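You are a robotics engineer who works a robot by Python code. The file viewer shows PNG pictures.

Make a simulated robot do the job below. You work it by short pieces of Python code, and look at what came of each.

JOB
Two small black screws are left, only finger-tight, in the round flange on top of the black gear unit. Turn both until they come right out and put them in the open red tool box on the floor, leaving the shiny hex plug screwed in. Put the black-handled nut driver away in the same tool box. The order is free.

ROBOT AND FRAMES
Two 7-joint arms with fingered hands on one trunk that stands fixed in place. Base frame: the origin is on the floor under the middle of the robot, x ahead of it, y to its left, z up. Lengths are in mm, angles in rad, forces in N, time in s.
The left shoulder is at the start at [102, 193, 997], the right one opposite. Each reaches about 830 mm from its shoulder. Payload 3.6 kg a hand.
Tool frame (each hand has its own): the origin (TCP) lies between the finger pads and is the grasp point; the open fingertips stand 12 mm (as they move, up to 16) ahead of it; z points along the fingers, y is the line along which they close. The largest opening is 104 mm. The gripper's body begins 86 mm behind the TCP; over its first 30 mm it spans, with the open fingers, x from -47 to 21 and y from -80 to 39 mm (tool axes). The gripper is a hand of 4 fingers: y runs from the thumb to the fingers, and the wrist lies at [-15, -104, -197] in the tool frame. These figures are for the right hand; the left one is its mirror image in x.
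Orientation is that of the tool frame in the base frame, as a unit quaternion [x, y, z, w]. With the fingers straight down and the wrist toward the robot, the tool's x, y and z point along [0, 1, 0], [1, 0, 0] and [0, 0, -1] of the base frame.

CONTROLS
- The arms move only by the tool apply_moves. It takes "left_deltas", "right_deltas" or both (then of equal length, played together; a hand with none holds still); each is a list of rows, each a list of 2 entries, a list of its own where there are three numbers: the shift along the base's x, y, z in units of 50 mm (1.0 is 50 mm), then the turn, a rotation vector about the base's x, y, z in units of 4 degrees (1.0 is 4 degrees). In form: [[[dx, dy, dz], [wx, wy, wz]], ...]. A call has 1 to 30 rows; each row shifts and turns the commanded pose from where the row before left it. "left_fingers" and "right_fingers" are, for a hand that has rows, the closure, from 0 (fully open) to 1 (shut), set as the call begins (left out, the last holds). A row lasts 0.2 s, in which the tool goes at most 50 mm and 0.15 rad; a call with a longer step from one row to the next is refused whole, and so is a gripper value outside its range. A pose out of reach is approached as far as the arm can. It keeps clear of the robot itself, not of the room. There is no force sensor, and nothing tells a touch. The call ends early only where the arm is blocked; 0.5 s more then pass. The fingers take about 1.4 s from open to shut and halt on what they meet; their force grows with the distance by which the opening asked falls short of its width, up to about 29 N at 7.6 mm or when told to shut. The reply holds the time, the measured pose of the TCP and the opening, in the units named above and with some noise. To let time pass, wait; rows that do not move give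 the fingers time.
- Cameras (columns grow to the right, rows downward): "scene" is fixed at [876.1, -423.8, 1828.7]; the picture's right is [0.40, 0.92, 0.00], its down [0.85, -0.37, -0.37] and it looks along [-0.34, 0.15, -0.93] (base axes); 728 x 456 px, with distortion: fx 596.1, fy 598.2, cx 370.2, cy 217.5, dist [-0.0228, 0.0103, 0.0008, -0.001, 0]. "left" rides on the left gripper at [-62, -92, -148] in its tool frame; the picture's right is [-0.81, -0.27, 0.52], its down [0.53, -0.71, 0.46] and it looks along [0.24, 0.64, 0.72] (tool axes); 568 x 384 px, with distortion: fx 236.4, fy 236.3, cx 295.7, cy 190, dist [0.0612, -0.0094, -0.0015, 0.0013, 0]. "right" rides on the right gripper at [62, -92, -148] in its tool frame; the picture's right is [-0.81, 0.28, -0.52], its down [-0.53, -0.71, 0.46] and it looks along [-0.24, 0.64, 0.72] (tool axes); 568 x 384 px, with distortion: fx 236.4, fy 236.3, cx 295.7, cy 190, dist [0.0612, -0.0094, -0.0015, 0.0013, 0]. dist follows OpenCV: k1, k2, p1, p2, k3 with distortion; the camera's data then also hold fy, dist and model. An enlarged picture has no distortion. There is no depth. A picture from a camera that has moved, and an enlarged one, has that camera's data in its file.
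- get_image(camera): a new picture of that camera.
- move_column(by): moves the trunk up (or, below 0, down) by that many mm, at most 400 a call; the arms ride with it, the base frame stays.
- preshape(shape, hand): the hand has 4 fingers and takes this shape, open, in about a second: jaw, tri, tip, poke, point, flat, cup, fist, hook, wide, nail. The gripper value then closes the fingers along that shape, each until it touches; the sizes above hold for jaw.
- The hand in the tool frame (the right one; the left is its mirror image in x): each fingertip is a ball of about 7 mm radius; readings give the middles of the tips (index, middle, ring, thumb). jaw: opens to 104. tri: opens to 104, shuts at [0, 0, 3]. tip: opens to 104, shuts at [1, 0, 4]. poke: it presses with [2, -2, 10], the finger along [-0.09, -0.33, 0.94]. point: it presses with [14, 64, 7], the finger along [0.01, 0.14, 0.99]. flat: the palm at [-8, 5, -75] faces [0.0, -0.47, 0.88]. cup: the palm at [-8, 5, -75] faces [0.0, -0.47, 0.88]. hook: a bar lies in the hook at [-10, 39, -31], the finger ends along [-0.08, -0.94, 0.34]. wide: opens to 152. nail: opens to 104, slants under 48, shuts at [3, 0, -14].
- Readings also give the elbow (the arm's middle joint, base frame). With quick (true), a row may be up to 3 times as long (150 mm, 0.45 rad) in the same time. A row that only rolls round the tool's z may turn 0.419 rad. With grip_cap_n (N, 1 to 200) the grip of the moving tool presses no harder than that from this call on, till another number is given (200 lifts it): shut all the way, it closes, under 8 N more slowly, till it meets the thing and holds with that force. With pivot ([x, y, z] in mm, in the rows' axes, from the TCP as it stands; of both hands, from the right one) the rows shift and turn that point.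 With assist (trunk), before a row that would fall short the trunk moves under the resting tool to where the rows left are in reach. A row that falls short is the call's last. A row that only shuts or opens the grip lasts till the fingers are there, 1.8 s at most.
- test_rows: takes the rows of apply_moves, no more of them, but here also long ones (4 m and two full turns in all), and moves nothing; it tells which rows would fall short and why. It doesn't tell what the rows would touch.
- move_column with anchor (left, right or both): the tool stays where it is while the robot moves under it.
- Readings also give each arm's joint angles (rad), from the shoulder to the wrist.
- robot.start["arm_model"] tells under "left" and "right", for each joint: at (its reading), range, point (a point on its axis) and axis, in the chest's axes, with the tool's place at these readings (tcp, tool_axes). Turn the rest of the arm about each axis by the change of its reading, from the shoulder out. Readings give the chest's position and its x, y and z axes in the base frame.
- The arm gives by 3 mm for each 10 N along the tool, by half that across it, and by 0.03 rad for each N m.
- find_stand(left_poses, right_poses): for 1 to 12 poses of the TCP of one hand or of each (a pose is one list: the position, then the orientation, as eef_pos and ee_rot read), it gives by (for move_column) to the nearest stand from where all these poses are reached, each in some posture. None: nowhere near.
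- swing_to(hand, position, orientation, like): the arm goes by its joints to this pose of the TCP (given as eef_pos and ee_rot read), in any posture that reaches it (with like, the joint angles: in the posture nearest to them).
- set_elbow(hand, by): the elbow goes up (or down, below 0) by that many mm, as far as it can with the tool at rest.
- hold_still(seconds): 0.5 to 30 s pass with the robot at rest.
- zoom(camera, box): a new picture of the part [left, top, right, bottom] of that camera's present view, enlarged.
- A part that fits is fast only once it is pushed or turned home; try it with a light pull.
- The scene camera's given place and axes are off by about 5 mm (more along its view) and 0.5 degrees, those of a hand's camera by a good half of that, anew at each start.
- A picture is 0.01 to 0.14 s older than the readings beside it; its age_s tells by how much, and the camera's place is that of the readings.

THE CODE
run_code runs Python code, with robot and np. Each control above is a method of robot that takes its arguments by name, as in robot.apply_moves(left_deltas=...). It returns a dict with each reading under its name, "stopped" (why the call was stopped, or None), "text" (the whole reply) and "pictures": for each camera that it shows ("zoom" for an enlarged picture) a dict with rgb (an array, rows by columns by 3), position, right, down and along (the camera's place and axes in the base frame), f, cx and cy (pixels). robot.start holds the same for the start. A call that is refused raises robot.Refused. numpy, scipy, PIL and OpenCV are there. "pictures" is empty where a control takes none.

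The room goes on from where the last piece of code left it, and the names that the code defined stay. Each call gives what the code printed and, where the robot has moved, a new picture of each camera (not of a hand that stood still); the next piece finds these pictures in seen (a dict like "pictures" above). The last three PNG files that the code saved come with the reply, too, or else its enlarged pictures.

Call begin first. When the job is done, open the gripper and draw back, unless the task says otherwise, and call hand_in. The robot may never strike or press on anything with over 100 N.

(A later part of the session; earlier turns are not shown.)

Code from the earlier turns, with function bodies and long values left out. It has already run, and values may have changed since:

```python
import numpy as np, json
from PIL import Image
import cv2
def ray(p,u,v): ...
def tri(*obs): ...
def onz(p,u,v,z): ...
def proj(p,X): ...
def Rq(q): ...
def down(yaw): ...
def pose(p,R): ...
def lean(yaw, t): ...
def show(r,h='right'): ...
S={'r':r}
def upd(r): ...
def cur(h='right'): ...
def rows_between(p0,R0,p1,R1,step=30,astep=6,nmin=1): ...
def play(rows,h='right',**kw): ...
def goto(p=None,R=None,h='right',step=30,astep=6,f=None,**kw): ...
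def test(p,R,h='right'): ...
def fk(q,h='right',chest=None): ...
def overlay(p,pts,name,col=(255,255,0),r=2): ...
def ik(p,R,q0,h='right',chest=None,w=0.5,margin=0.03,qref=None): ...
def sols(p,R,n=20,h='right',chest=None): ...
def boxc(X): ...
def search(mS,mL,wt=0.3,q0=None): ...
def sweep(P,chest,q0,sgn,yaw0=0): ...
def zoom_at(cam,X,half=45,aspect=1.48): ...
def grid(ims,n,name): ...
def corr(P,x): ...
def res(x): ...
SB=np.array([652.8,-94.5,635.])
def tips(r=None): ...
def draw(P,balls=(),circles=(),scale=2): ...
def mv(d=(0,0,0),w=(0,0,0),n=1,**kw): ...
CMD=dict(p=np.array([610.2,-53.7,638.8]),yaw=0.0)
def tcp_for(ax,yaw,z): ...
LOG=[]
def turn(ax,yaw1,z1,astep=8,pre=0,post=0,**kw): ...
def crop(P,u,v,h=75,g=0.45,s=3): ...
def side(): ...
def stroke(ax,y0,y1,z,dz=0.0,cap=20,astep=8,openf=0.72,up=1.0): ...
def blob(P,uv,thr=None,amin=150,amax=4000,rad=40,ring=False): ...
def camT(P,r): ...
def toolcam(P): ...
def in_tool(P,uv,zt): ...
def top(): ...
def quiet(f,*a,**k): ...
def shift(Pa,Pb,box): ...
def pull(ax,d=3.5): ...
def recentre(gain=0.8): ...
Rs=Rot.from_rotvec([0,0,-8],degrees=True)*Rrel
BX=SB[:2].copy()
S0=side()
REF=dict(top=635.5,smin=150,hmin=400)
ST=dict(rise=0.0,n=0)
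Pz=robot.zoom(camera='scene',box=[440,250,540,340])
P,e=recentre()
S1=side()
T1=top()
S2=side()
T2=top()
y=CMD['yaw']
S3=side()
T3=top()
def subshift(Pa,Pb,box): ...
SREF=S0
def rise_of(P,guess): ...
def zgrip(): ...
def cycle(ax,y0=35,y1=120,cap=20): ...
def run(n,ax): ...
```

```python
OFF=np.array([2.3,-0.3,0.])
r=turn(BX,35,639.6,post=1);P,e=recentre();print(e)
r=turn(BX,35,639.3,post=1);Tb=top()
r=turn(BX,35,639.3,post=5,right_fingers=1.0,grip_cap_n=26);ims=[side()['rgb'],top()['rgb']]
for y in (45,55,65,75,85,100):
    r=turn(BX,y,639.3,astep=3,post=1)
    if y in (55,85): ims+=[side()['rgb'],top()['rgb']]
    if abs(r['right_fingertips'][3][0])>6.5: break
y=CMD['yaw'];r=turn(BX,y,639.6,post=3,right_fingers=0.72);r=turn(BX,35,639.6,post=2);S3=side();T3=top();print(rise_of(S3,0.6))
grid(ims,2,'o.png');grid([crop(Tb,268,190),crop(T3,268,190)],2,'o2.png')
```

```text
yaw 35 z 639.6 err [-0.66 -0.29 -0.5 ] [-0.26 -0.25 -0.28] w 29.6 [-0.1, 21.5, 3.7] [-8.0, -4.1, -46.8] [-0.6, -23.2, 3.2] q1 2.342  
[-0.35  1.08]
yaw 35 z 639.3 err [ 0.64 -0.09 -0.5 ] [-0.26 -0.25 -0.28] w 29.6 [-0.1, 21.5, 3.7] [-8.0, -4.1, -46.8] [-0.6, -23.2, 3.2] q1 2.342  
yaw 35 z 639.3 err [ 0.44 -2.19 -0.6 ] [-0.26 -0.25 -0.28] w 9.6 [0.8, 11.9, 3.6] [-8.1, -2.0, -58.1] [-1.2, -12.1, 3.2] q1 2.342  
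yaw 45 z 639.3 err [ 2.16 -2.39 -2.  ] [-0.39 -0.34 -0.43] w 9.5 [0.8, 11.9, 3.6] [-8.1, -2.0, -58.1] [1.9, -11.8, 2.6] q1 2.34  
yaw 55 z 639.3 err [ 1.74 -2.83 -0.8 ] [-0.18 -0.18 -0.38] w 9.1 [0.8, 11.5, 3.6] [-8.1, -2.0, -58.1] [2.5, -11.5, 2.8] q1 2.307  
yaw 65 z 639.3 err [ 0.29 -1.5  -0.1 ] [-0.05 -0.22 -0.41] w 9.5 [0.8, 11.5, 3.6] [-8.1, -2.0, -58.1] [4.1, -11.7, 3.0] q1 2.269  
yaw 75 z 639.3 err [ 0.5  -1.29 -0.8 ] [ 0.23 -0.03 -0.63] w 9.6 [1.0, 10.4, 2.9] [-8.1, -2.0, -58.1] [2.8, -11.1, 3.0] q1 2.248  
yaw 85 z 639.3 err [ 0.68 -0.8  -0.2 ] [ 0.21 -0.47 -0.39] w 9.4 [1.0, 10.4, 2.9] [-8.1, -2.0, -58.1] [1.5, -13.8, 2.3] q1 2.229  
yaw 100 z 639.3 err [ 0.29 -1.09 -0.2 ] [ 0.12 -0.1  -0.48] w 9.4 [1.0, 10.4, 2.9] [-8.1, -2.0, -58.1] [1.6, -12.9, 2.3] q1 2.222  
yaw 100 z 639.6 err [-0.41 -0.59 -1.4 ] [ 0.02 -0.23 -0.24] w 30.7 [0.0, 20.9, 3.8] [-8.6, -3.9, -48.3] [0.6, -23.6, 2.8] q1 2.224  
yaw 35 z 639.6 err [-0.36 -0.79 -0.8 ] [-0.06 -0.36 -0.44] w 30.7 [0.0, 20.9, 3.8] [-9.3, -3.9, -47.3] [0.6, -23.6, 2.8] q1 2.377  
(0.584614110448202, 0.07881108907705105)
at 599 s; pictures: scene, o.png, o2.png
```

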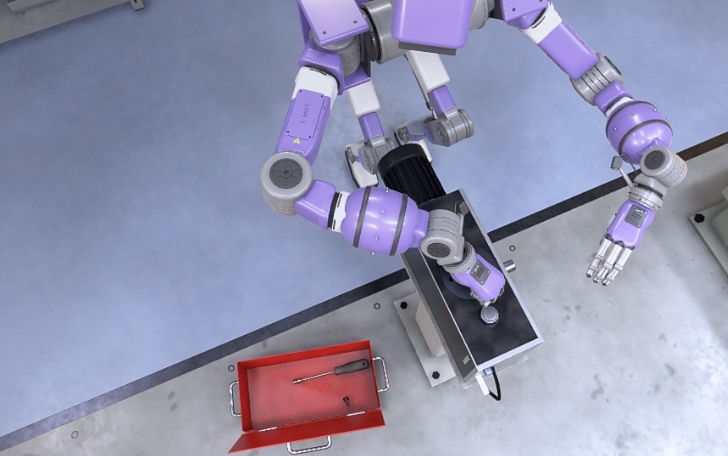

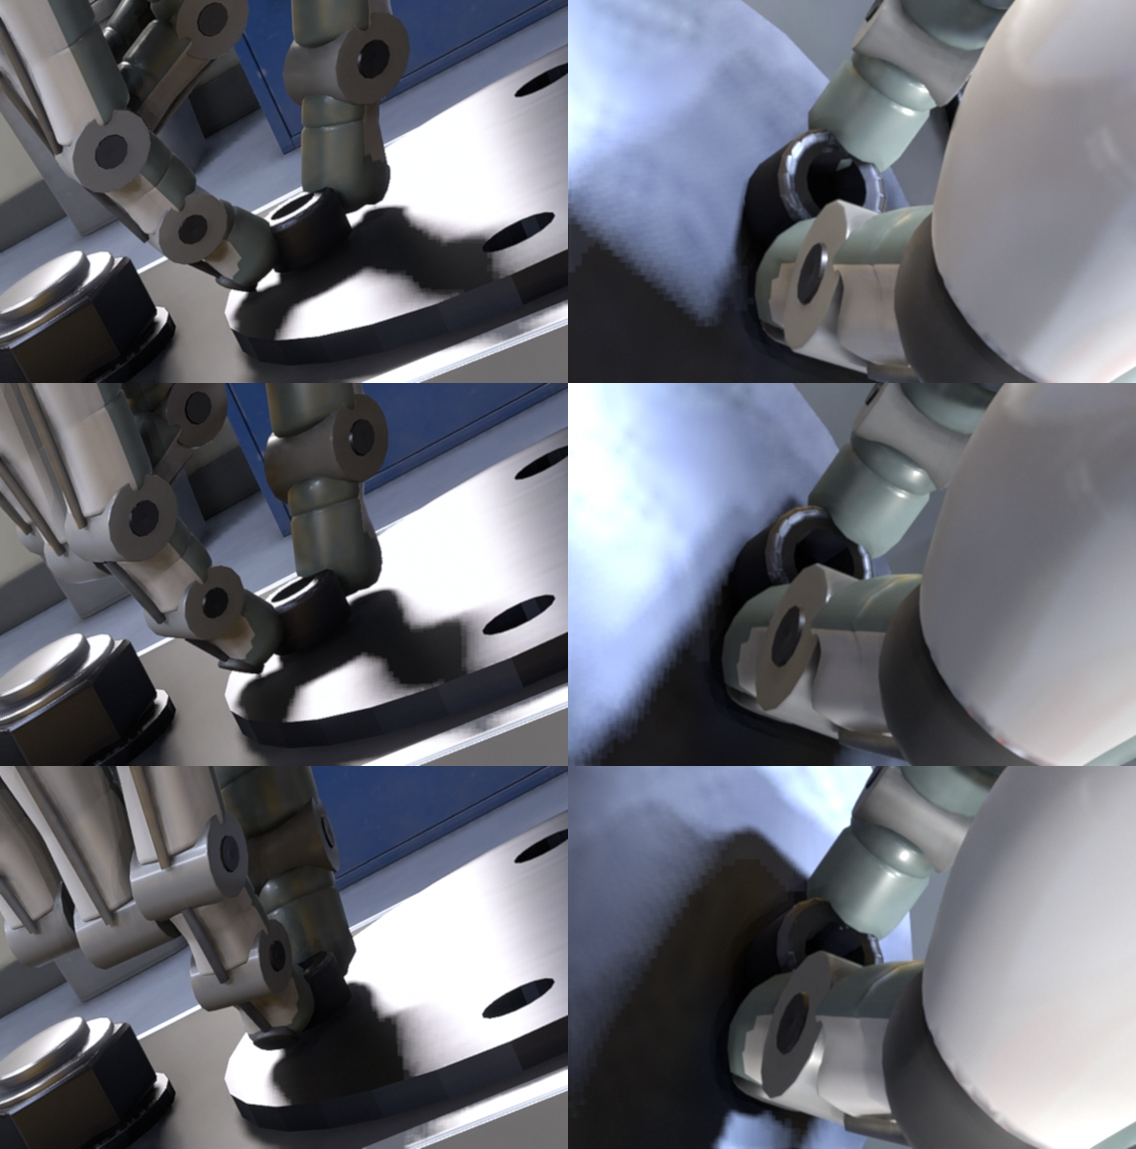

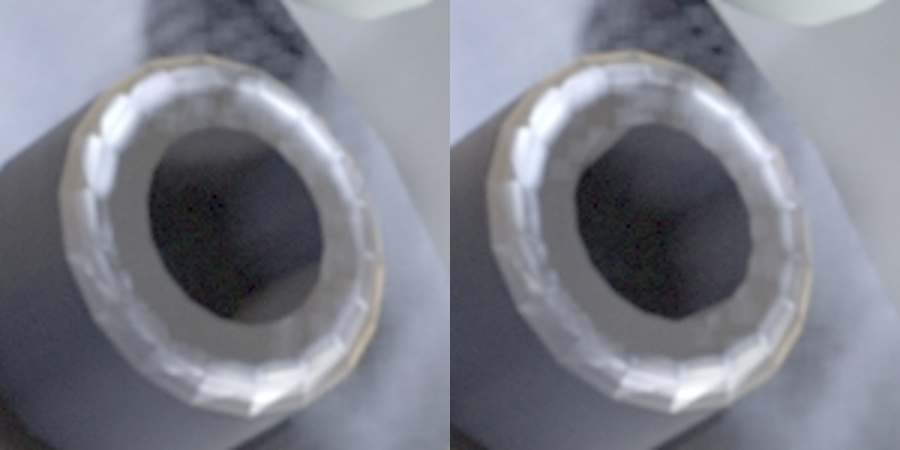

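```python
ST['rise']=0.58
def run(n,ax,**kw):
    hist=[ST['rise']]
    for k in range(n):
        if cycle(ax,**kw): return True
        hist.append(ST['rise'])
        if len(hist)>2 and hist[-1]-hist[-3]<0.15: print('no progress');break
    return False
free=run(8,BX,cap=26)
grid([ST['P']['rgb'],ST['Ps']['rgb']],2,'o.png');print(S['r']['right_joint angles'],S['r']['right_elbow'])
```

```text
4 centre [ 0.26 -0.3 ] w 10.8 10.9 thumb [2.8, 4.3, -3.3] rise [ 0.85 -0.27] ez -0.87
5 centre [-0.05  0.15] w 11.4 11.2 thumb [3.0, 4.3, 1.4] rise [1.13 0.  ] ez -0.17
6 centre [ 0.21 -0.18] w 11.5 11.1 thumb [5.2, 3.6, 1.5] rise [1.46 0.13] ez -0.93
7 centre [-0.7   0.52] w 7.5 7.2 thumb [3.8, 3.8, -0.8] rise [1.74 0.01] ez -0.07
8 centre [0.41 0.31] w 11.8 9.1 thumb [0.6, 3.9, 0.2] rise [2.04 0.16] ez -0.73
9 centre [ 0.19 -0.56] w 9.9 9.3 thumb [4.1, 3.0, 0.2] rise [ 2.36 -0.02] ez -1.17
10 centre [ 0.36 -0.35] w 9.3 8.4 thumb [4.2, 4.4, -1.3] rise [ 2.63 -0.15] ez -0.77
11 centre [0.25 0.43] w 6.2 6.1 thumb [3.2, 3.2, -0.5] pull 0.4 (0.99) dz 0.8 rise [ 3.   -0.25] ez -0.83
[2.588, 0.709, -1.981, 1.705, 1.395, -0.702, 0.52] [387.4, -376.3, 912.0]
at 698 s; pictures: scene, o.png
```

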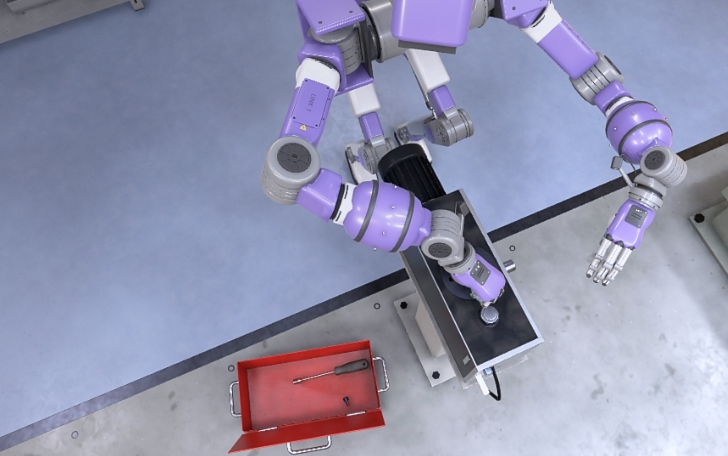

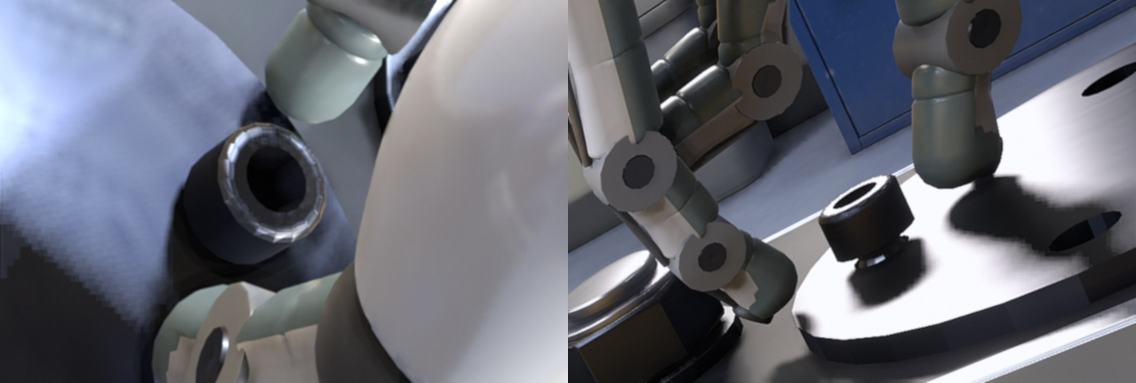

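```python
r=upd(robot.set_elbow(hand='right',by=-70));show(r);print(r['right_elbow'],np.array(r['right_eef_pos'])-CMD['p'])
free=run(9,BX,cap=26)
grid([ST['pull'][3]['rgb'],ST['pull'][4]['rgb'],ST['P']['rgb'],ST['Ps']['rgb']],2,'o.png');print(S['r']['right_joint angles'],S['r']['right_elbow'])
```

```text
None t 698.9 right [654.8, -95.9, 637.2] [0.467, 0.884, 0.001, 0.002] w 28.4 [[0.2, 22.1, 4.2], [-9.3, -4.6, -47.2], [-25.2, -8.1, -54.7], [-0.5, -23.1, 2.5]] q [2.29, 0.756, -1.559, 1.707, 1.255, -0.944, 0.438]
[385.3, -387.0, 845.9] [ 0.44  0.31 -1.98]
12 centre [ 0.74 -0.47] w 12.7 12.7 thumb [4.1, 5.2, 1.0] pull 0.5 (0.99) dz 0.5 rise [ 3.25 -0.28] ez 0.0
13 centre [-0.09 -0.44] w 12.9 12.0 thumb [5.5, 3.5, 1.6] pull 0.6 (0.99) dz 0.5 rise [3.57 0.25] ez -0.47
14 centre [ 0.14 -0.09] w 16.7 11.3 thumb [4.3, 3.4, -6.2] pull 2.3 (0.92) dz 2.0 FREE?
[2.241, 0.326, -1.37, 0.763, 2.028, -1.655, -1.63] [442.8, -265.9, 835.2]
at 736 s; pictures: scene, right, o.png
```

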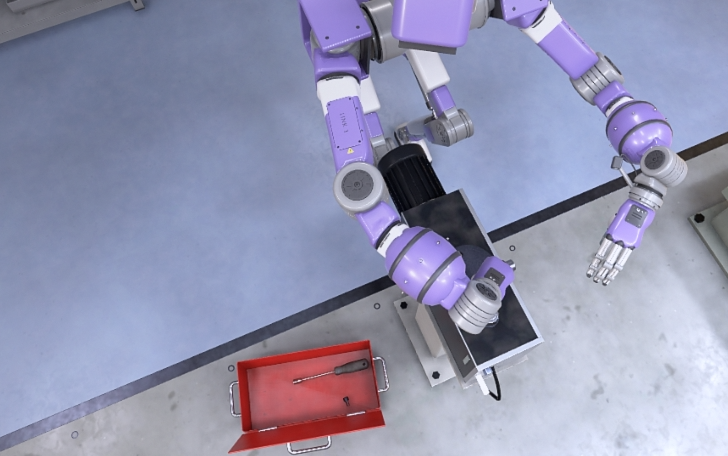

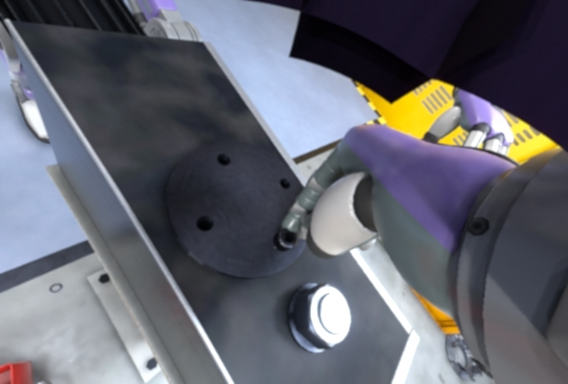

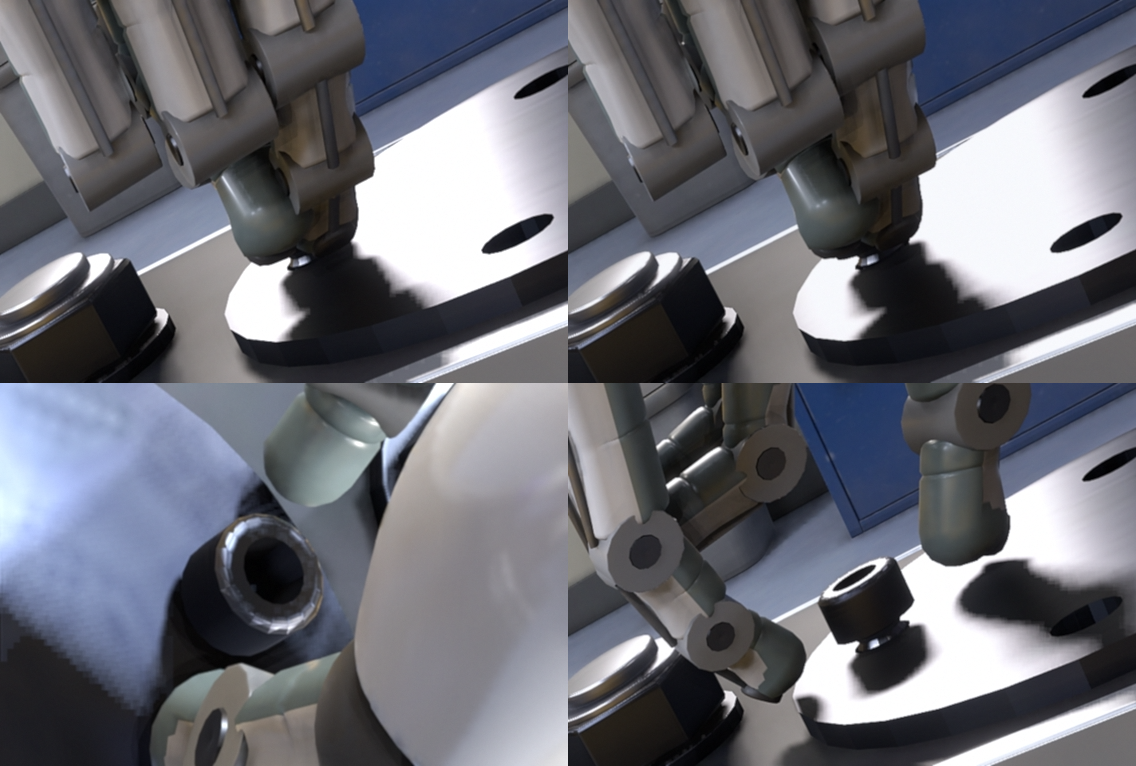

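```python
z=zgrip()
r=turn(BX,120,z+1.5,post=4,right_fingers=0.72)
r=turn(BX,35,z+0.5,post=2)
Ps=side();m=rise_of(Ps,3.9);print(m);ST['rise']=m[0]
BIAS=dict(a=2.3,b=1.0)
def tcp_for(ax,yaw,z):
    o=np.array([np.interp(yaw,[75,115],[BIAS['a'],BIAS['b']]),-0.3,0])
    p=np.array([ax[0],ax[1],z])-down(yaw).apply(o);p[2]=z;return p
def cycle(ax,y0=35,y1=116,cap=26):
    z=zgrip();n0=len(LOG);OFF[0]=BIAS['a']
    P,e=recentre()
    quiet(turn,ax,y0,z,post=1)
    r0=quiet(turn,ax,y0,z,post=4,right_fingers=1.0,grip_cap_n=cap)
    th=[];ok=True
    for y,a in ((y0+20,4),(y0+40,4),(y0+60,4),(y1,5)):
        r1=quiet(turn,ax,y,z+1.3*(y-y0)/360,astep=a,post=2 if y==y1 else 0);th.append(r1['right_fingertips'][3][0])
        if th[-1]>6.5 or th[-1]<-4.5 or r1['right_fingertips'][3][1]>-8: ok=False;break
    ST['n']+=1
    msg=f"{ST['n']} centre {e} w {r0['right_grip_width']} {r1['right_grip_width']} thumb {th}"
    if not ok and ST['rise']>8: print(msg,'THUMB');return True
    if ok and ST['rise']>2.5:
        pl=pull(ax);ST['pull']=pl;msg+=f" pull {pl[0]:.1f} ({pl[1]:.2f}) dz {pl[2]:.1f}"
        if pl[0]>ST.get('thr',2.3): print(msg,'FREE?');return True
        quiet(turn,ax,CMD['yaw'],z+0.5,post=0)
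    quiet(turn,ax,CMD['yaw'],z+0.5,post=3,right_fingers=0.72)
    quiet(turn,ax,y0,z+0.5,post=2)
    Ps=side();m=rise_of(Ps,ST['rise']+0.3);ST['Ps']=Ps;ST['P']=P
    if m: ST['rise']=m[0]
    ez=np.mean([l[2][2] for l in LOG[n0:] if l[4]>22]);CMD['p'][2]+=0.5*ez
    print(msg,'rise',m and np.round(m,2),'ez',round(ez,2))
    return False
free=run(7,BX,cap=25)
grid([ST['pull'][3]['rgb'],ST['pull'][4]['rgb'],ST['P']['rgb'],ST['Ps']['rgb']],2,'o.png');print(S['r']['right_joint angles'],S['r']['right_elbow'])
```

```text
yaw 120 z 640.6 err [ 0.66 -0.81 -1.4 ] [ 0.17 -0.19 -0.34] w 31.2 [-0.2, 22.1, 4.1] [-9.4, -4.2, -47.3] [0.7, -22.9, 3.2] q1 2.243  
yaw 35 z 639.6 err [-1.56 -1.39 -0.9 ] [-0.26 -0.25 -0.54] w 29.5 [-0.2, 22.1, 4.1] [-9.4, -4.2, -47.3] [-0.8, -22.2, 3.2] q1 2.37  
(3.875084523980494, -0.05073060127114693)
15 centre [0.16 0.28] w 9.3 8.9 thumb [3.9, 2.7, -1.6, -2.5] pull 0.2 (0.98) dz 0.2 rise [ 4.21 -0.34] ez -1.01
16 centre [-0.32 -0.48] w 11.0 9.5 thumb [3.8, 1.9, -0.3, -2.2] pull 0.2 (0.98) dz 0.5 rise [4.52 0.03] ez -1.24
17 centre [ 0.06 -0.31] w 8.8 8.8 thumb [1.4, 0.4, 0.0, -2.4] pull 0.4 (0.98) dz 2.4 rise [ 4.83 -0.19] ez 0.18
18 centre [-0.42  0.2 ] w 10.6 9.5 thumb [2.7, 2.7, -0.8, -3.2] pull 0.2 (0.99) dz 0.5 rise [5.12 0.17] ez -1.36
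19 centre [0.19 0.1 ] w 10.0 9.5 thumb [2.4, 1.0, -1.6, -0.5] pull 0.2 (0.99) dz 0.5 rise [ 5.44 -0.21] ez -1.06
20 centre [ 0.29 -0.19] w 11.1 11.0 thumb [3.6, 3.6, 2.1, 1.1] pull 0.3 (0.99) dz -0.1 rise [ 5.66 -0.15] ez -0.21
21 centre [0.08 0.2 ] w 8.8 8.6 thumb [4.4, 2.2, 1.4, -0.7] pull 0.2 (0.98) dz 0.5 rise [ 5.96 -0.03] ez -0.43
[2.609, 0.703, -2.005, 1.707, 1.412, -0.686, 0.518] [389.8, -371.6, 914.3]
at 842 s; pictures: scene, right, o.png
```

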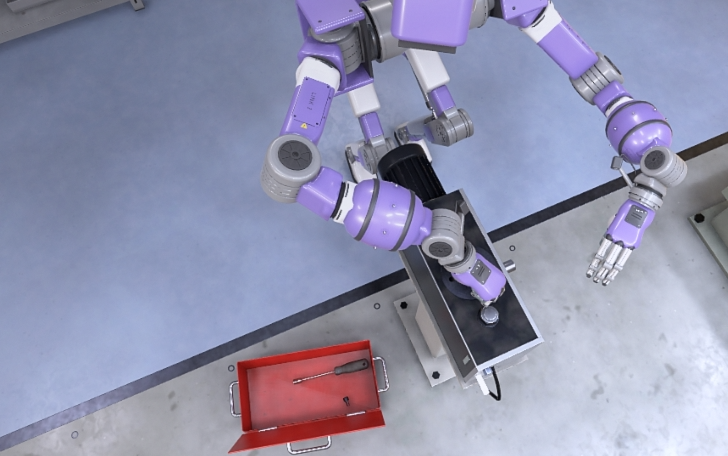

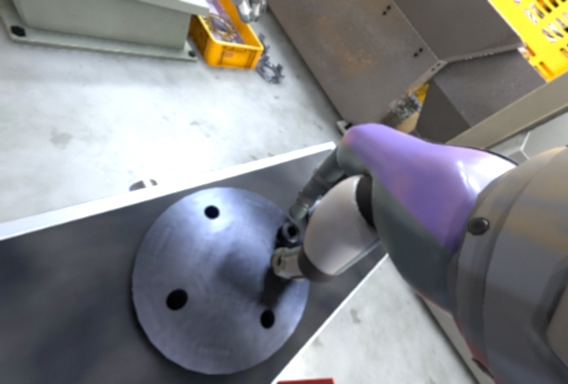

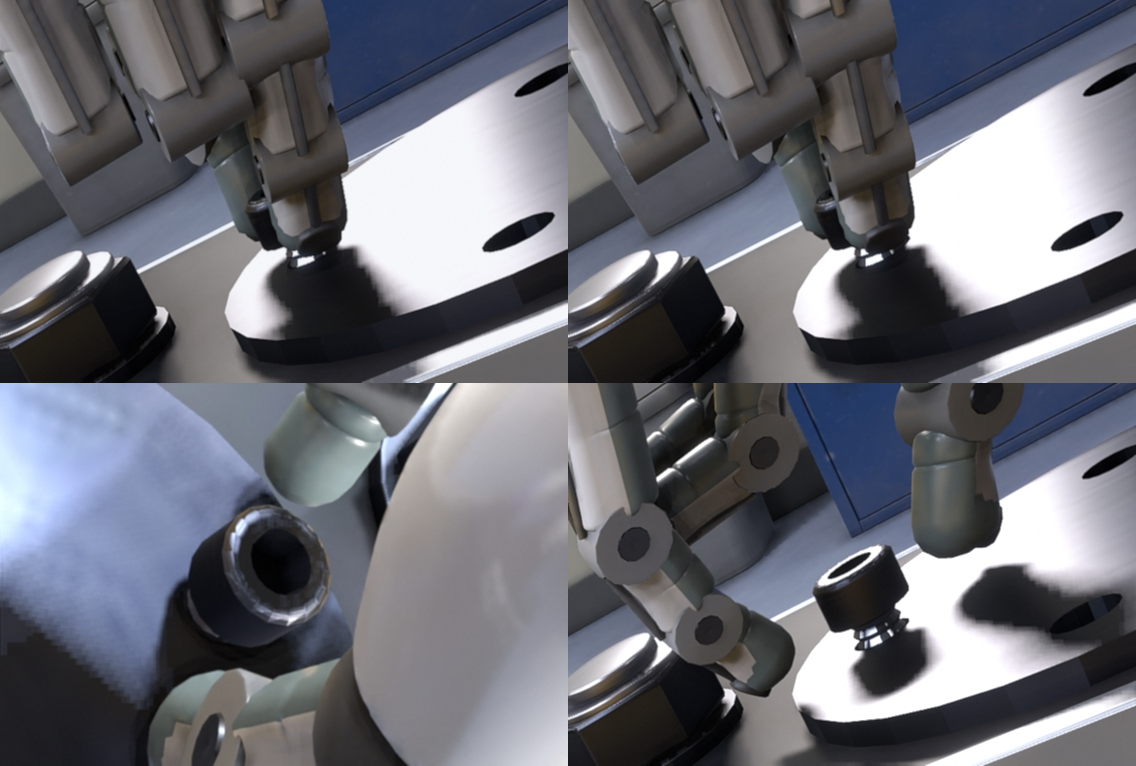

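```python
REF['fbox']=(258,50,325,185)
BIAS.update(a=1.9,b=0.6)
r=upd(robot.set_elbow(hand='right',by=-50));print(r['right_elbow'],np.array(r['right_eef_pos'])-CMD['p'])
free=run(7,BX,cap=22)
grid([ST['pull'][3]['rgb'],ST['pull'][4]['rgb'],ST['P']['rgb'],ST['Ps']['rgb']],2,'o.png');print(S['r']['right_joint angles'],S['r']['right_elbow'])
```

```text
[384.7, -384.2, 867.3] [-1.56 -0.39 -1.45]
22 centre [-0.7   0.09] w 10.0 8.3 thumb [3.8, 2.7, -0.2, -0.1] pull 0.9 (1.00) dz -0.4 rise [6.24 0.03] ez -1.29
23 centre [-0.   -0.14] w 11.0 11.1 thumb [3.7, 3.0, 1.4, -0.6] pull 0.5 (0.99) dz 0.5 rise [ 6.49 -0.07] ez -0.94
24 centre [-0.06 -0.97] w 8.2 8.2 thumb [3.9, 3.6, 0.1, 0.3] pull 1.0 (0.99) dz 0.5 rise [6.9  0.14] ez 0.07
25 centre [-0.42  0.65] w 11.0 10.6 thumb [3.9, 1.4, 0.0, -0.4] pull 0.7 (1.00) dz 0.7 rise [ 7.14 -0.17] ez -0.26
26 centre [0.52 0.66] w 9.3 9.2 thumb [4.5, 4.5, 1.3, -1.5] pull 0.5 (0.99) dz 0.8 rise [ 7.48 -0.01] ez -1.04
27 centre [ 0.71 -0.17] w 12.4 12.2 thumb [4.3, 3.4, 0.5, 0.0] pull 0.4 (0.99) dz 1.5 rise [ 7.74 -0.48] ez -0.21
28 centre [-0.08 -0.27] w 11.1 10.7 thumb [5.1, 3.4, 0.0, 0.0] pull 1.1 (0.99) dz -1.2 rise [8.09 0.14] ez -0.84
[2.602, 0.702, -2.005, 1.7, 1.424, -0.684, 0.501] [387.9, -373.1, 917.6]
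at 945 s; pictures: scene, o.png
```

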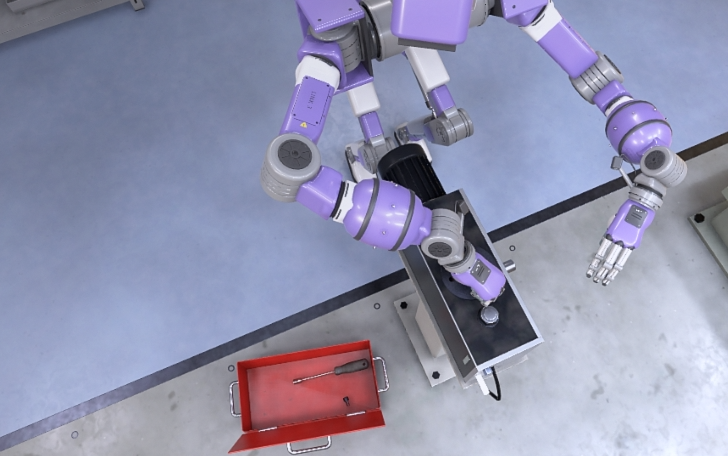

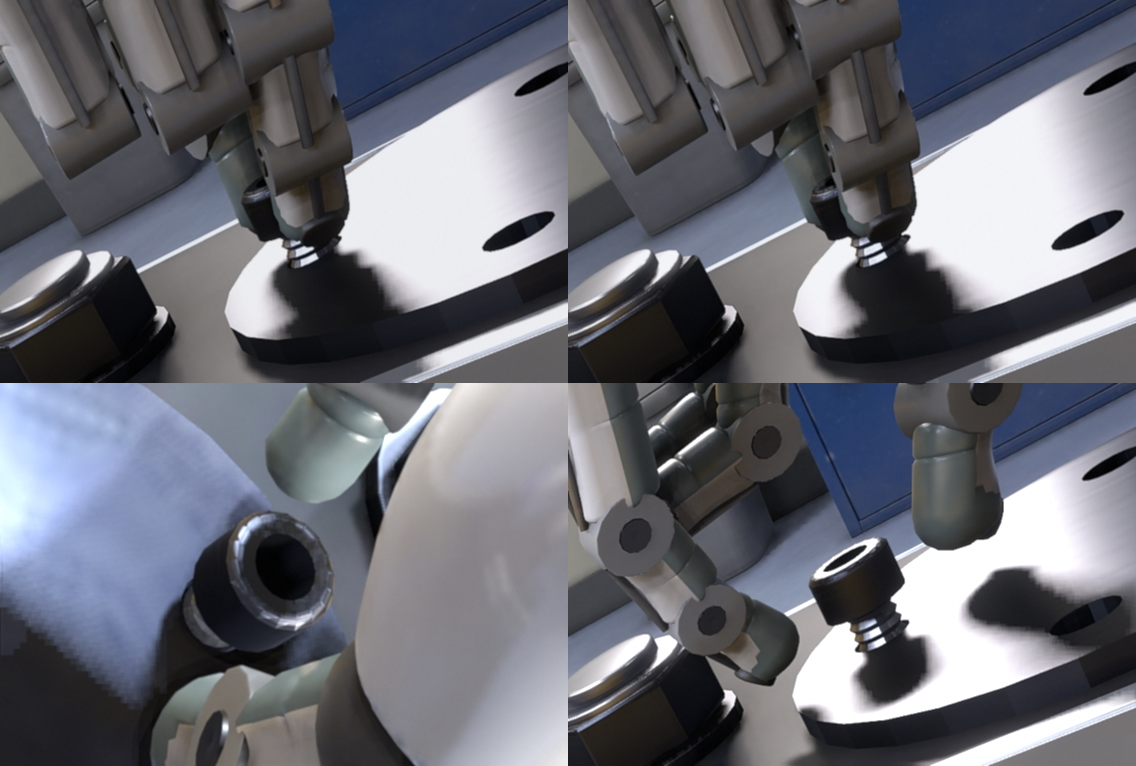

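```python
BIAS.update(a=1.6,b=0.5)
free=run(5,BX,cap=20)
grid([ST['pull'][3]['rgb'],ST['pull'][4]['rgb'],top()['rgb'],side()['rgb']],2,'o.png');show(S['r']);print(CMD)
```

```text
29 centre [0.18 0.36] w 12.1 10.8 thumb [3.4, 3.9, 1.1, -0.1] pull 0.6 (0.99) dz 0.5 rise [ 8.33 -0.29] ez -0.02
30 centre [0.06 0.45] w 9.0 9.1 thumb [4.7, 0.8, 0.4, 0.4] pull 0.8 (0.99) dz -0.1 rise [8.67 0.06] ez -0.63
31 centre [ 0.59 -0.6 ] w 10.1 10.2 thumb [4.4, 3.2, 1.3, 1.3] pull 0.7 (0.99) dz 0.3 rise [ 8.99 -0.24] ez -0.87
32 centre [ 0.11 -0.81] w 7.6 8.0 thumb [3.8, -5.9] THUMB
None t 993.2 right [652.5, -94.5, 643.6] [0.129, 0.992, 0.0, -0.002] w 8.0 [[1.5, 9.7, 3.9], [-7.7, -1.5, -59.5], [-24.7, -5.2, -66.3], [-5.9, -13.4, 2.8]] q [2.388, 0.66, -1.709, 1.363, 2.061, -0.958, -0.777]
{'p': array([654.42, -94.62, 644.64]), 'yaw': 75}
at 993 s; pictures: scene, right, o.png
```

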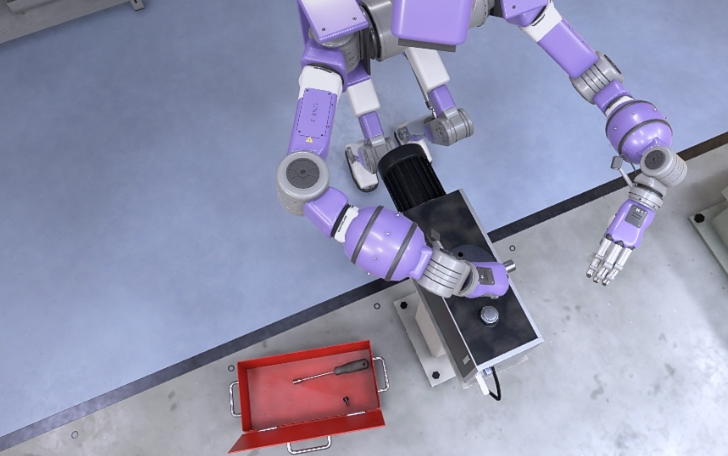

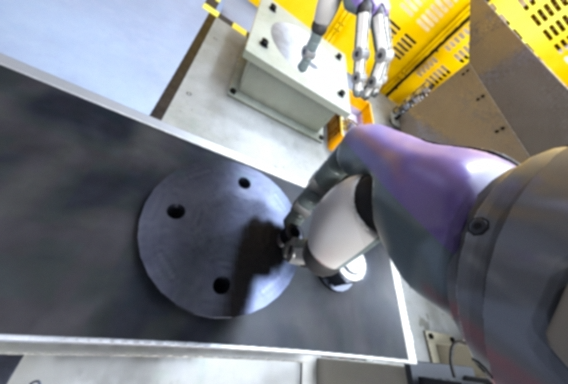

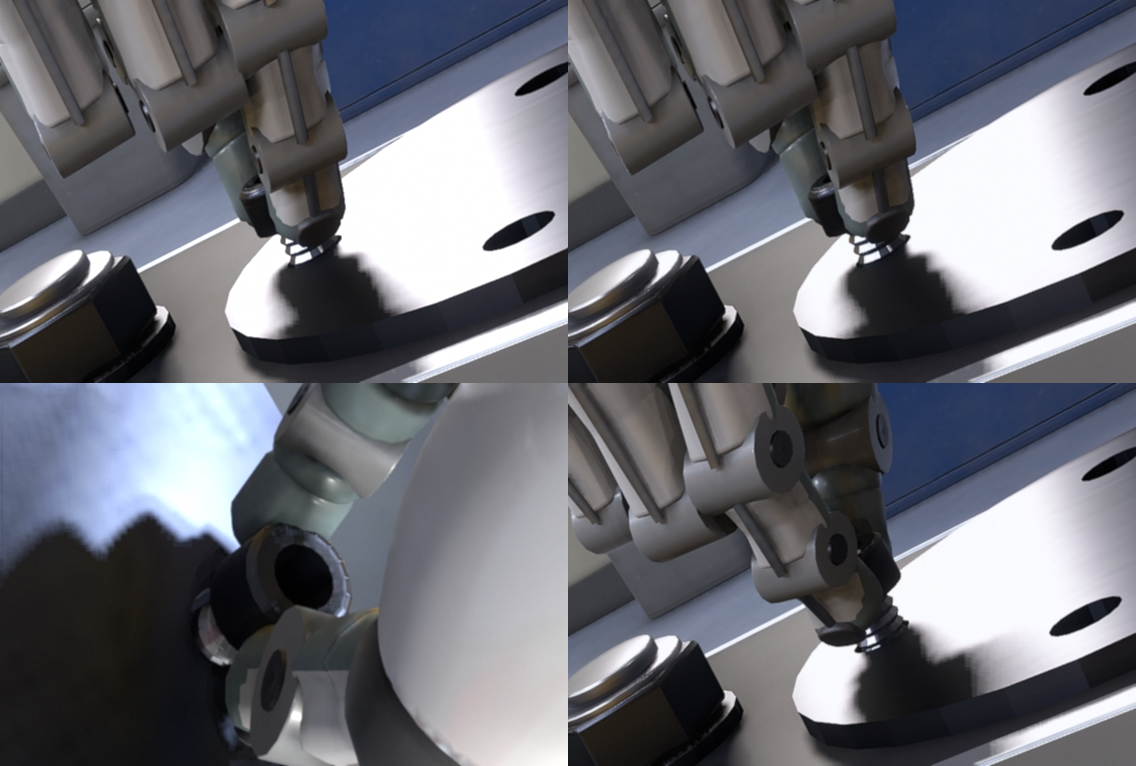

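```python
z=CMD['p'][2]
r=turn(BX,75,z,post=5,right_fingers=1.0,grip_cap_n=8);T0=top();A0=side()
pl=pull(BX,3.0);print(pl[:3]);T1=top();show(S['r'])
grid([T0['rgb'],A0['rgb'],T1['rgb'],pl[4]['rgb']],2,'o.png')
```

```text
yaw 75 z 644.6 err [-1.22  0.32  0.86] [ 0.11 -0.01 -0.06] w 8.6 [0.8, 10.7, 4.8] [-7.7, -1.5, -59.5] [0.3, -13.7, 3.2] q1 2.388  
(2.162060923471423, 0.967673659324646, 0.5)
None t 995.2 right [652.6, -96.1, 646.0] [0.131, 0.991, 0.0, 0.0] w 7.8 [[0.7, 12.5, 4.6], [-7.7, -1.5, -59.5], [-24.7, -5.2, -66.3], [0.3, -13.7, 3.2]] q [2.393, 0.663, -1.707, 1.363, 2.059, -0.962, -0.773]
at 995 s; pictures: scene, o.png
```

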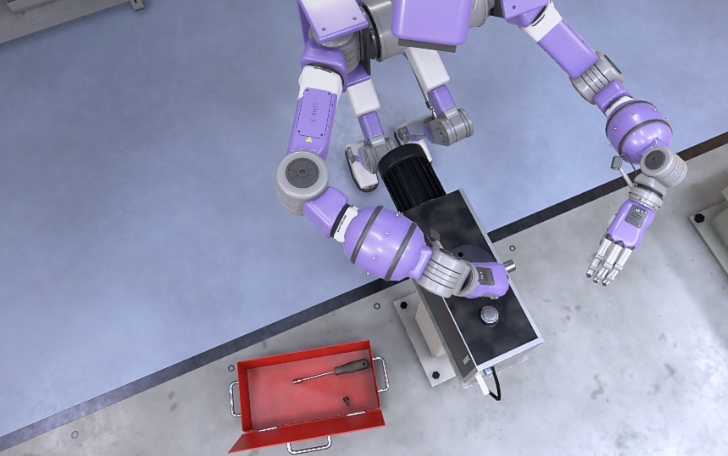

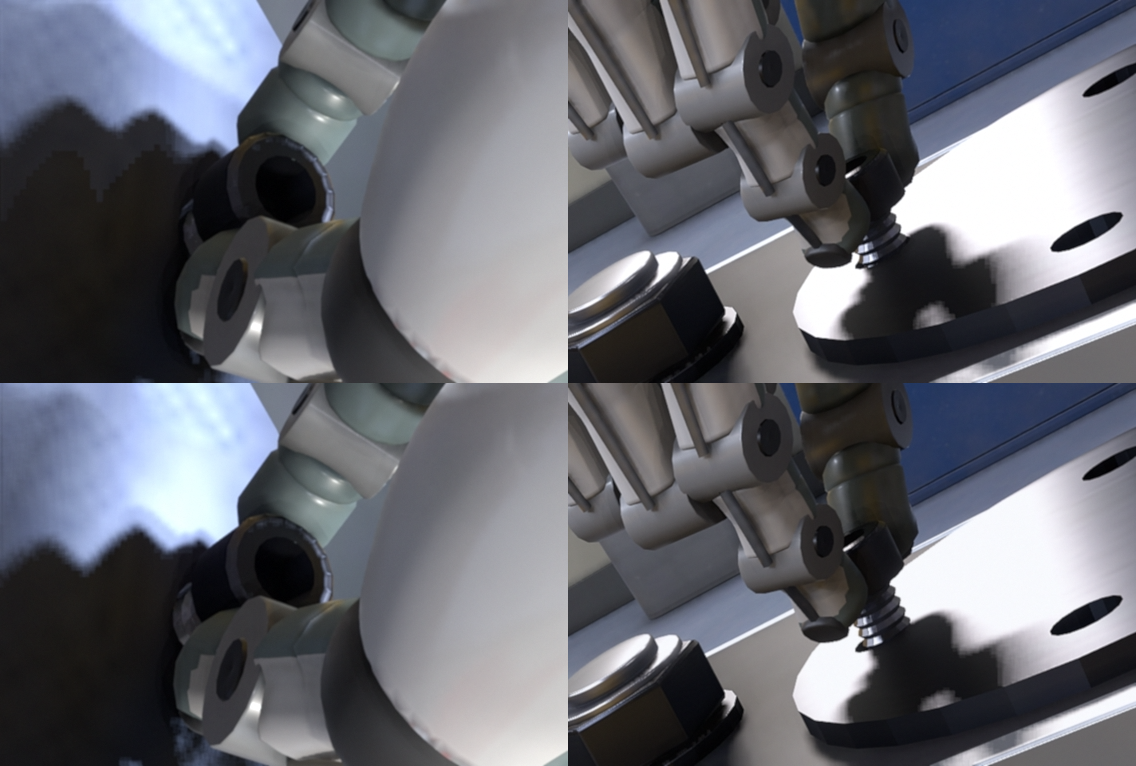

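```python
z=CMD['p'][2]
r=turn(BX,75,z+3,post=1);A1=side()
r=turn(BX,75,z+6,post=1)
r=turn(BX,75,z+10,post=1);A2=side();T2=top()
grid([A1['rgb'],A2['rgb'],T2['rgb']],2,'o.png')
```

```text
yaw 75 z 650.6 err [-0.02 -0.68 -2.24] [ 0.    0.   -0.06] w 7.8 [1.2, 10.4, 4.6] [-7.7, -1.5, -59.5] [0.3, -13.7, 3.2] q1 2.396  
yaw 75 z 653.6 err [-0.92 -0.78 -0.54] [-0.13 -0.1   0.05] w 9.6 [1.2, 9.8, 4.1] [-7.7, -1.5, -59.5] [0.4, -15.4, 2.7] q1 2.402  
yaw 75 z 657.6 err [-0.42 -2.08 -1.64] [-0.01 -0.11 -0.06] w 9.7 [1.2, 9.8, 4.1] [-7.7, -1.5, -59.5] [0.4, -15.4, 2.7] q1 2.405
at 997 s; pictures: scene, right, o.png
```

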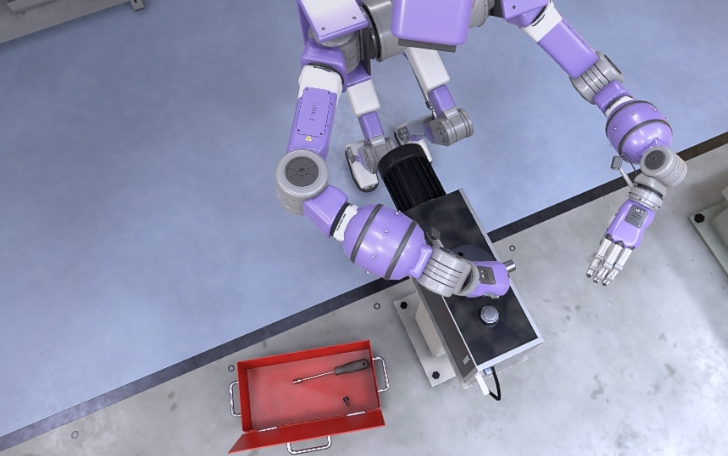

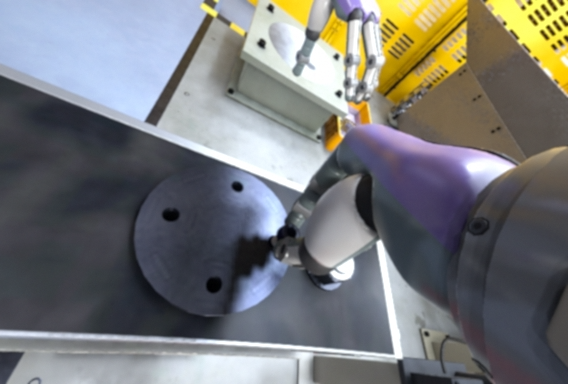

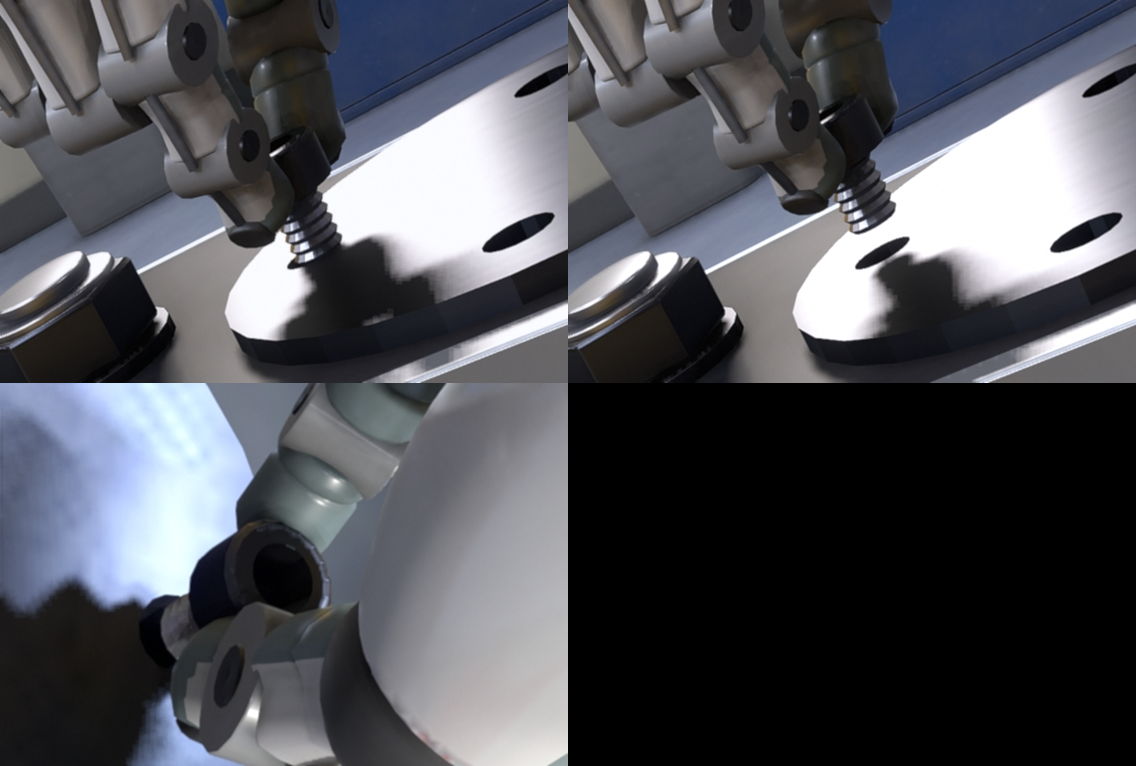

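```python
r=mv((0,0,45),n=6);show(r)
r=goto([625,-100,703],down(20),step=10,astep=4);show(r);T0=top()
r=upd(robot.set_elbow(hand='right',by=-80));show(r);print(r['right_elbow'])
r=goto([615,-440,700],down(-10),step=15,astep=3);show(r);T1=top()
grid([T0['rgb'],T1['rgb']],2,'o.png')
```

```text
None t 998.4 right [653.2, -94.5, 701.6] [0.131, 0.991, 0.0, 0.001] w 9.7 [[1.2, 9.8, 4.1], [-7.7, -1.5, -59.5], [-24.7, -5.2, -66.3], [0.4, -15.4, 2.7]] q [2.498, 0.661, -1.689, 1.358, 2.1, -1.051, -0.731]
None t 1001.7 right [625.7, -101.9, 702.1] [0.57, 0.822, 0.002, -0.002] w 10.9 [[1.2, 9.8, 4.1], [-7.7, -1.5, -59.5], [-24.7, -5.2, -66.3], [0.2, -14.0, 3.2]] q [2.656, 0.775, -1.841, 1.895, 1.264, -0.993, 0.899]
None t 1003.0 right [625.3, -102.0, 702.3] [0.57, 0.822, -0.003, 0.001] w 9.8 [[1.2, 9.8, 4.1], [-7.7, -1.5, -59.5], [-24.7, -5.2, -66.3], [0.2, -14.0, 3.2]] q [2.246, 0.773, -1.323, 1.89, 1.112, -1.286, 0.768]
[379.4, -388.0, 847.1]
None t 1007.9 right [616.5, -439.7, 700.8] [0.767, 0.641, 0.002, 0.001] w 8.0 [[0.9, 12.0, 4.8], [-7.7, -1.5, -59.5], [-24.7, -5.2, -66.3], [0.2, -14.0, 3.2]] q [2.14, 1.363, -1.222, 1.674, 1.232, -1.14, 0.527]
at 1008 s; pictures: scene, right, o.png
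```

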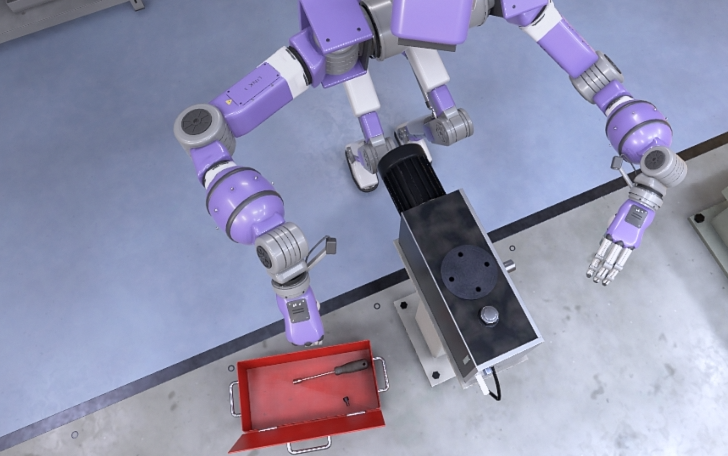

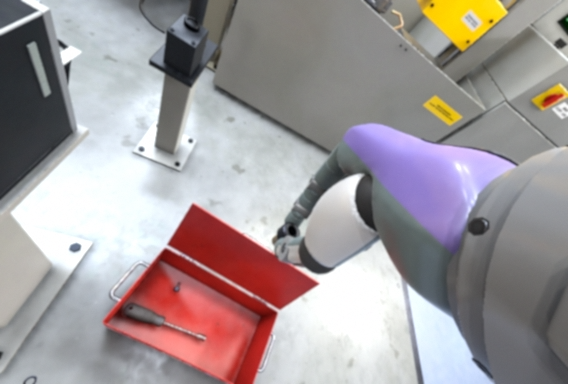

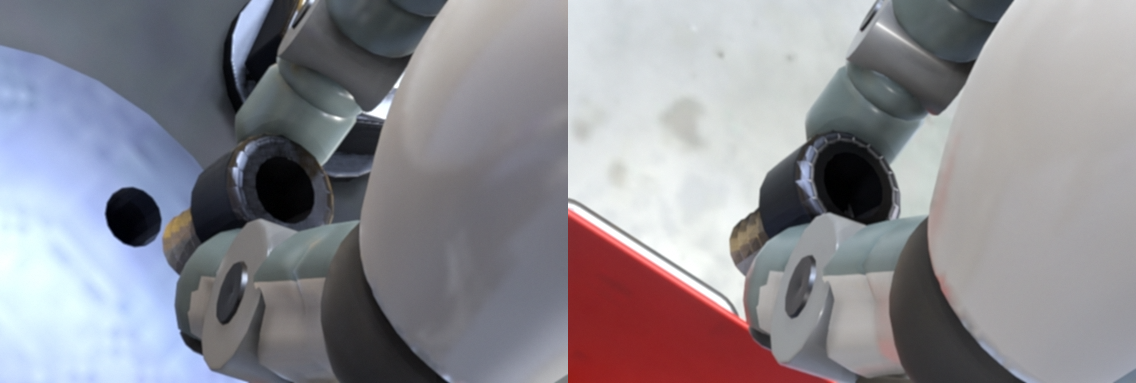

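```python
tl=S['r']['trunk travel left (down, up)'];print(tl)
r=upd(robot.move_column(by=tl[0],anchor='left'));show(r);print(r['trunk travel left (down, up)'])
r=goto([628,-415,300],Rs,step=18,astep=3);show(r)
r=goto([628,-408,170],Rs,step=14,astep=3);show(r)
print(test([628,-408,128],Rs).split('\n')[0])
r=goto([628,-408,128],Rs,step=7,astep=3);show(r);print(r['right_elbow'],[l for l in r['text'].split('\n') if 'short' in l])
T1=top()
```

```text
[-104.0, 432.0]
None t 1010.0 right [617.0, -440.2, 596.6] [0.768, 0.64, 0.003, 0.001] w 8.0 [[0.9, 12.0, 4.8], [-7.7, -1.5, -59.5], [-24.7, -5.2, -66.3], [0.2, -14.0, 3.2]] q [1.536, 1.351, -0.499, 1.772, 1.141, -1.239, 0.506]
[0.0, 536.0]
None t 1013.9 right [627.1, -414.2, 301.0] [0.821, 0.563, 0.003, 0.092] w 7.9 [[0.9, 12.0, 4.8], [-7.7, -1.5, -59.5], [-24.7, -5.2, -66.3], [0.2, -14.0, 3.2]] q [1.107, 0.913, -0.663, 1.492, 0.141, -0.817, 1.096]
None t 1016.5 right [627.7, -407.2, 169.4] [0.821, 0.563, 0.0, 0.095] w 10.7 [[1.0, 10.7, 4.1], [-7.7, -1.5, -59.5], [-24.7, -5.2, -66.3], [-1.0, -15.3, 1.7]] q [1.176, 0.569, -0.672, 0.859, -0.194, -0.449, 1.206]
every row is in reach
None t 1018.5 right [628.1, -408.6, 129.3] [0.823, 0.561, 0.001, 0.091] w 8.9 [[2.3, 10.5, 5.1], [-7.7, -1.5, -59.5], [-24.7, -5.2, -66.3], [0.0, -14.2, 1.5]] q [1.318, 0.358, -0.511, 0.339, -0.731, -0.169, 1.517]
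[323.9, -288.4, 523.4] []
at 1019 s; pictures: scene, right, 1145_zoom.png
```

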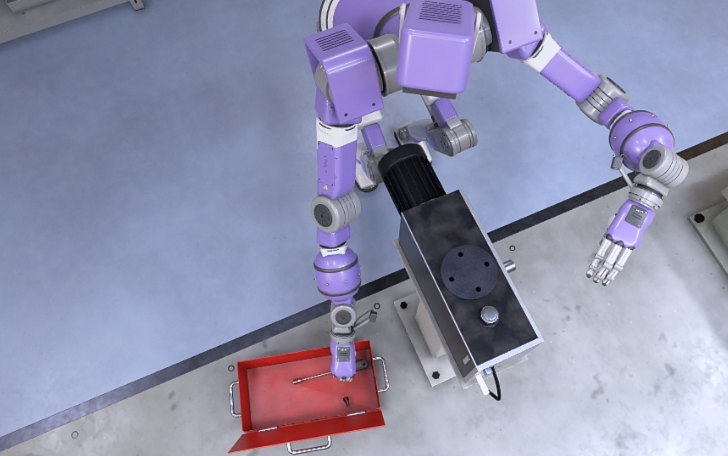

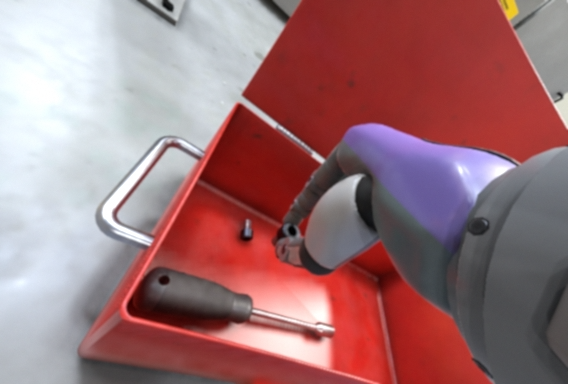

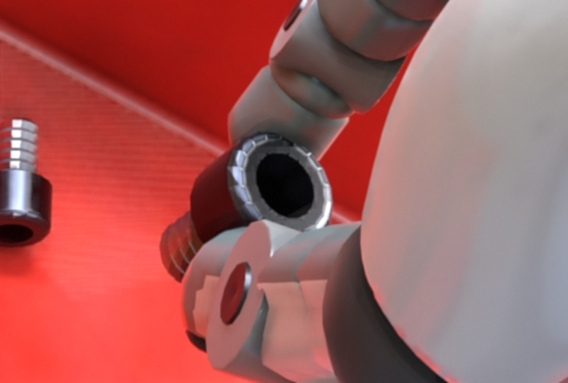

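```python
r=mv((0,0,-4),n=2)
r=mv(n=3,right_fingers=0.72);show(r)
r=upd(robot.hold_still(seconds=1.5))
r=goto([626,-410,175],Rs,step=12);show(r)
r=goto([590,-425,340],Rs,step=25);show(r)
Pz=robot.zoom(camera='scene',box=[220,300,400,440])['pictures']['zoom']
```

```text
None t 1021.3 right [627.5, -408.0, 126.6] [0.823, 0.561, 0.001, 0.091] w 30.7 [[0.5, 22.7, 4.3], [-8.9, -4.0, -46.5], [-25.1, -6.6, -55.6], [0.2, -22.1, 3.1]] q [1.375, 0.321, -0.522, 0.197, -1.171, -0.126, 1.95]
None t 1023.2 right [627.6, -408.6, 126.0] [0.822, 0.561, 0.0, 0.093] w 30.7 [[0.5, 22.7, 4.3], [-8.9, -4.0, -46.5], [-25.1, -6.6, -55.6], [0.2, -22.1, 3.1]] q [1.381, 0.321, -0.52, 0.194, -1.171, -0.124, 1.948]
None t 1026.3 right [590.4, -426.3, 341.5] [0.821, 0.563, 0.0, 0.091] w 30.7 [[0.5, 22.7, 4.3], [-8.9, -4.0, -46.5], [-25.1, -6.6, -55.6], [0.2, -22.1, 3.1]] q [1.096, 1.148, -0.773, 1.723, 0.194, -0.869, 1.271]
at 1026 s; pictures: scene, right, 1152_zoom.png
```

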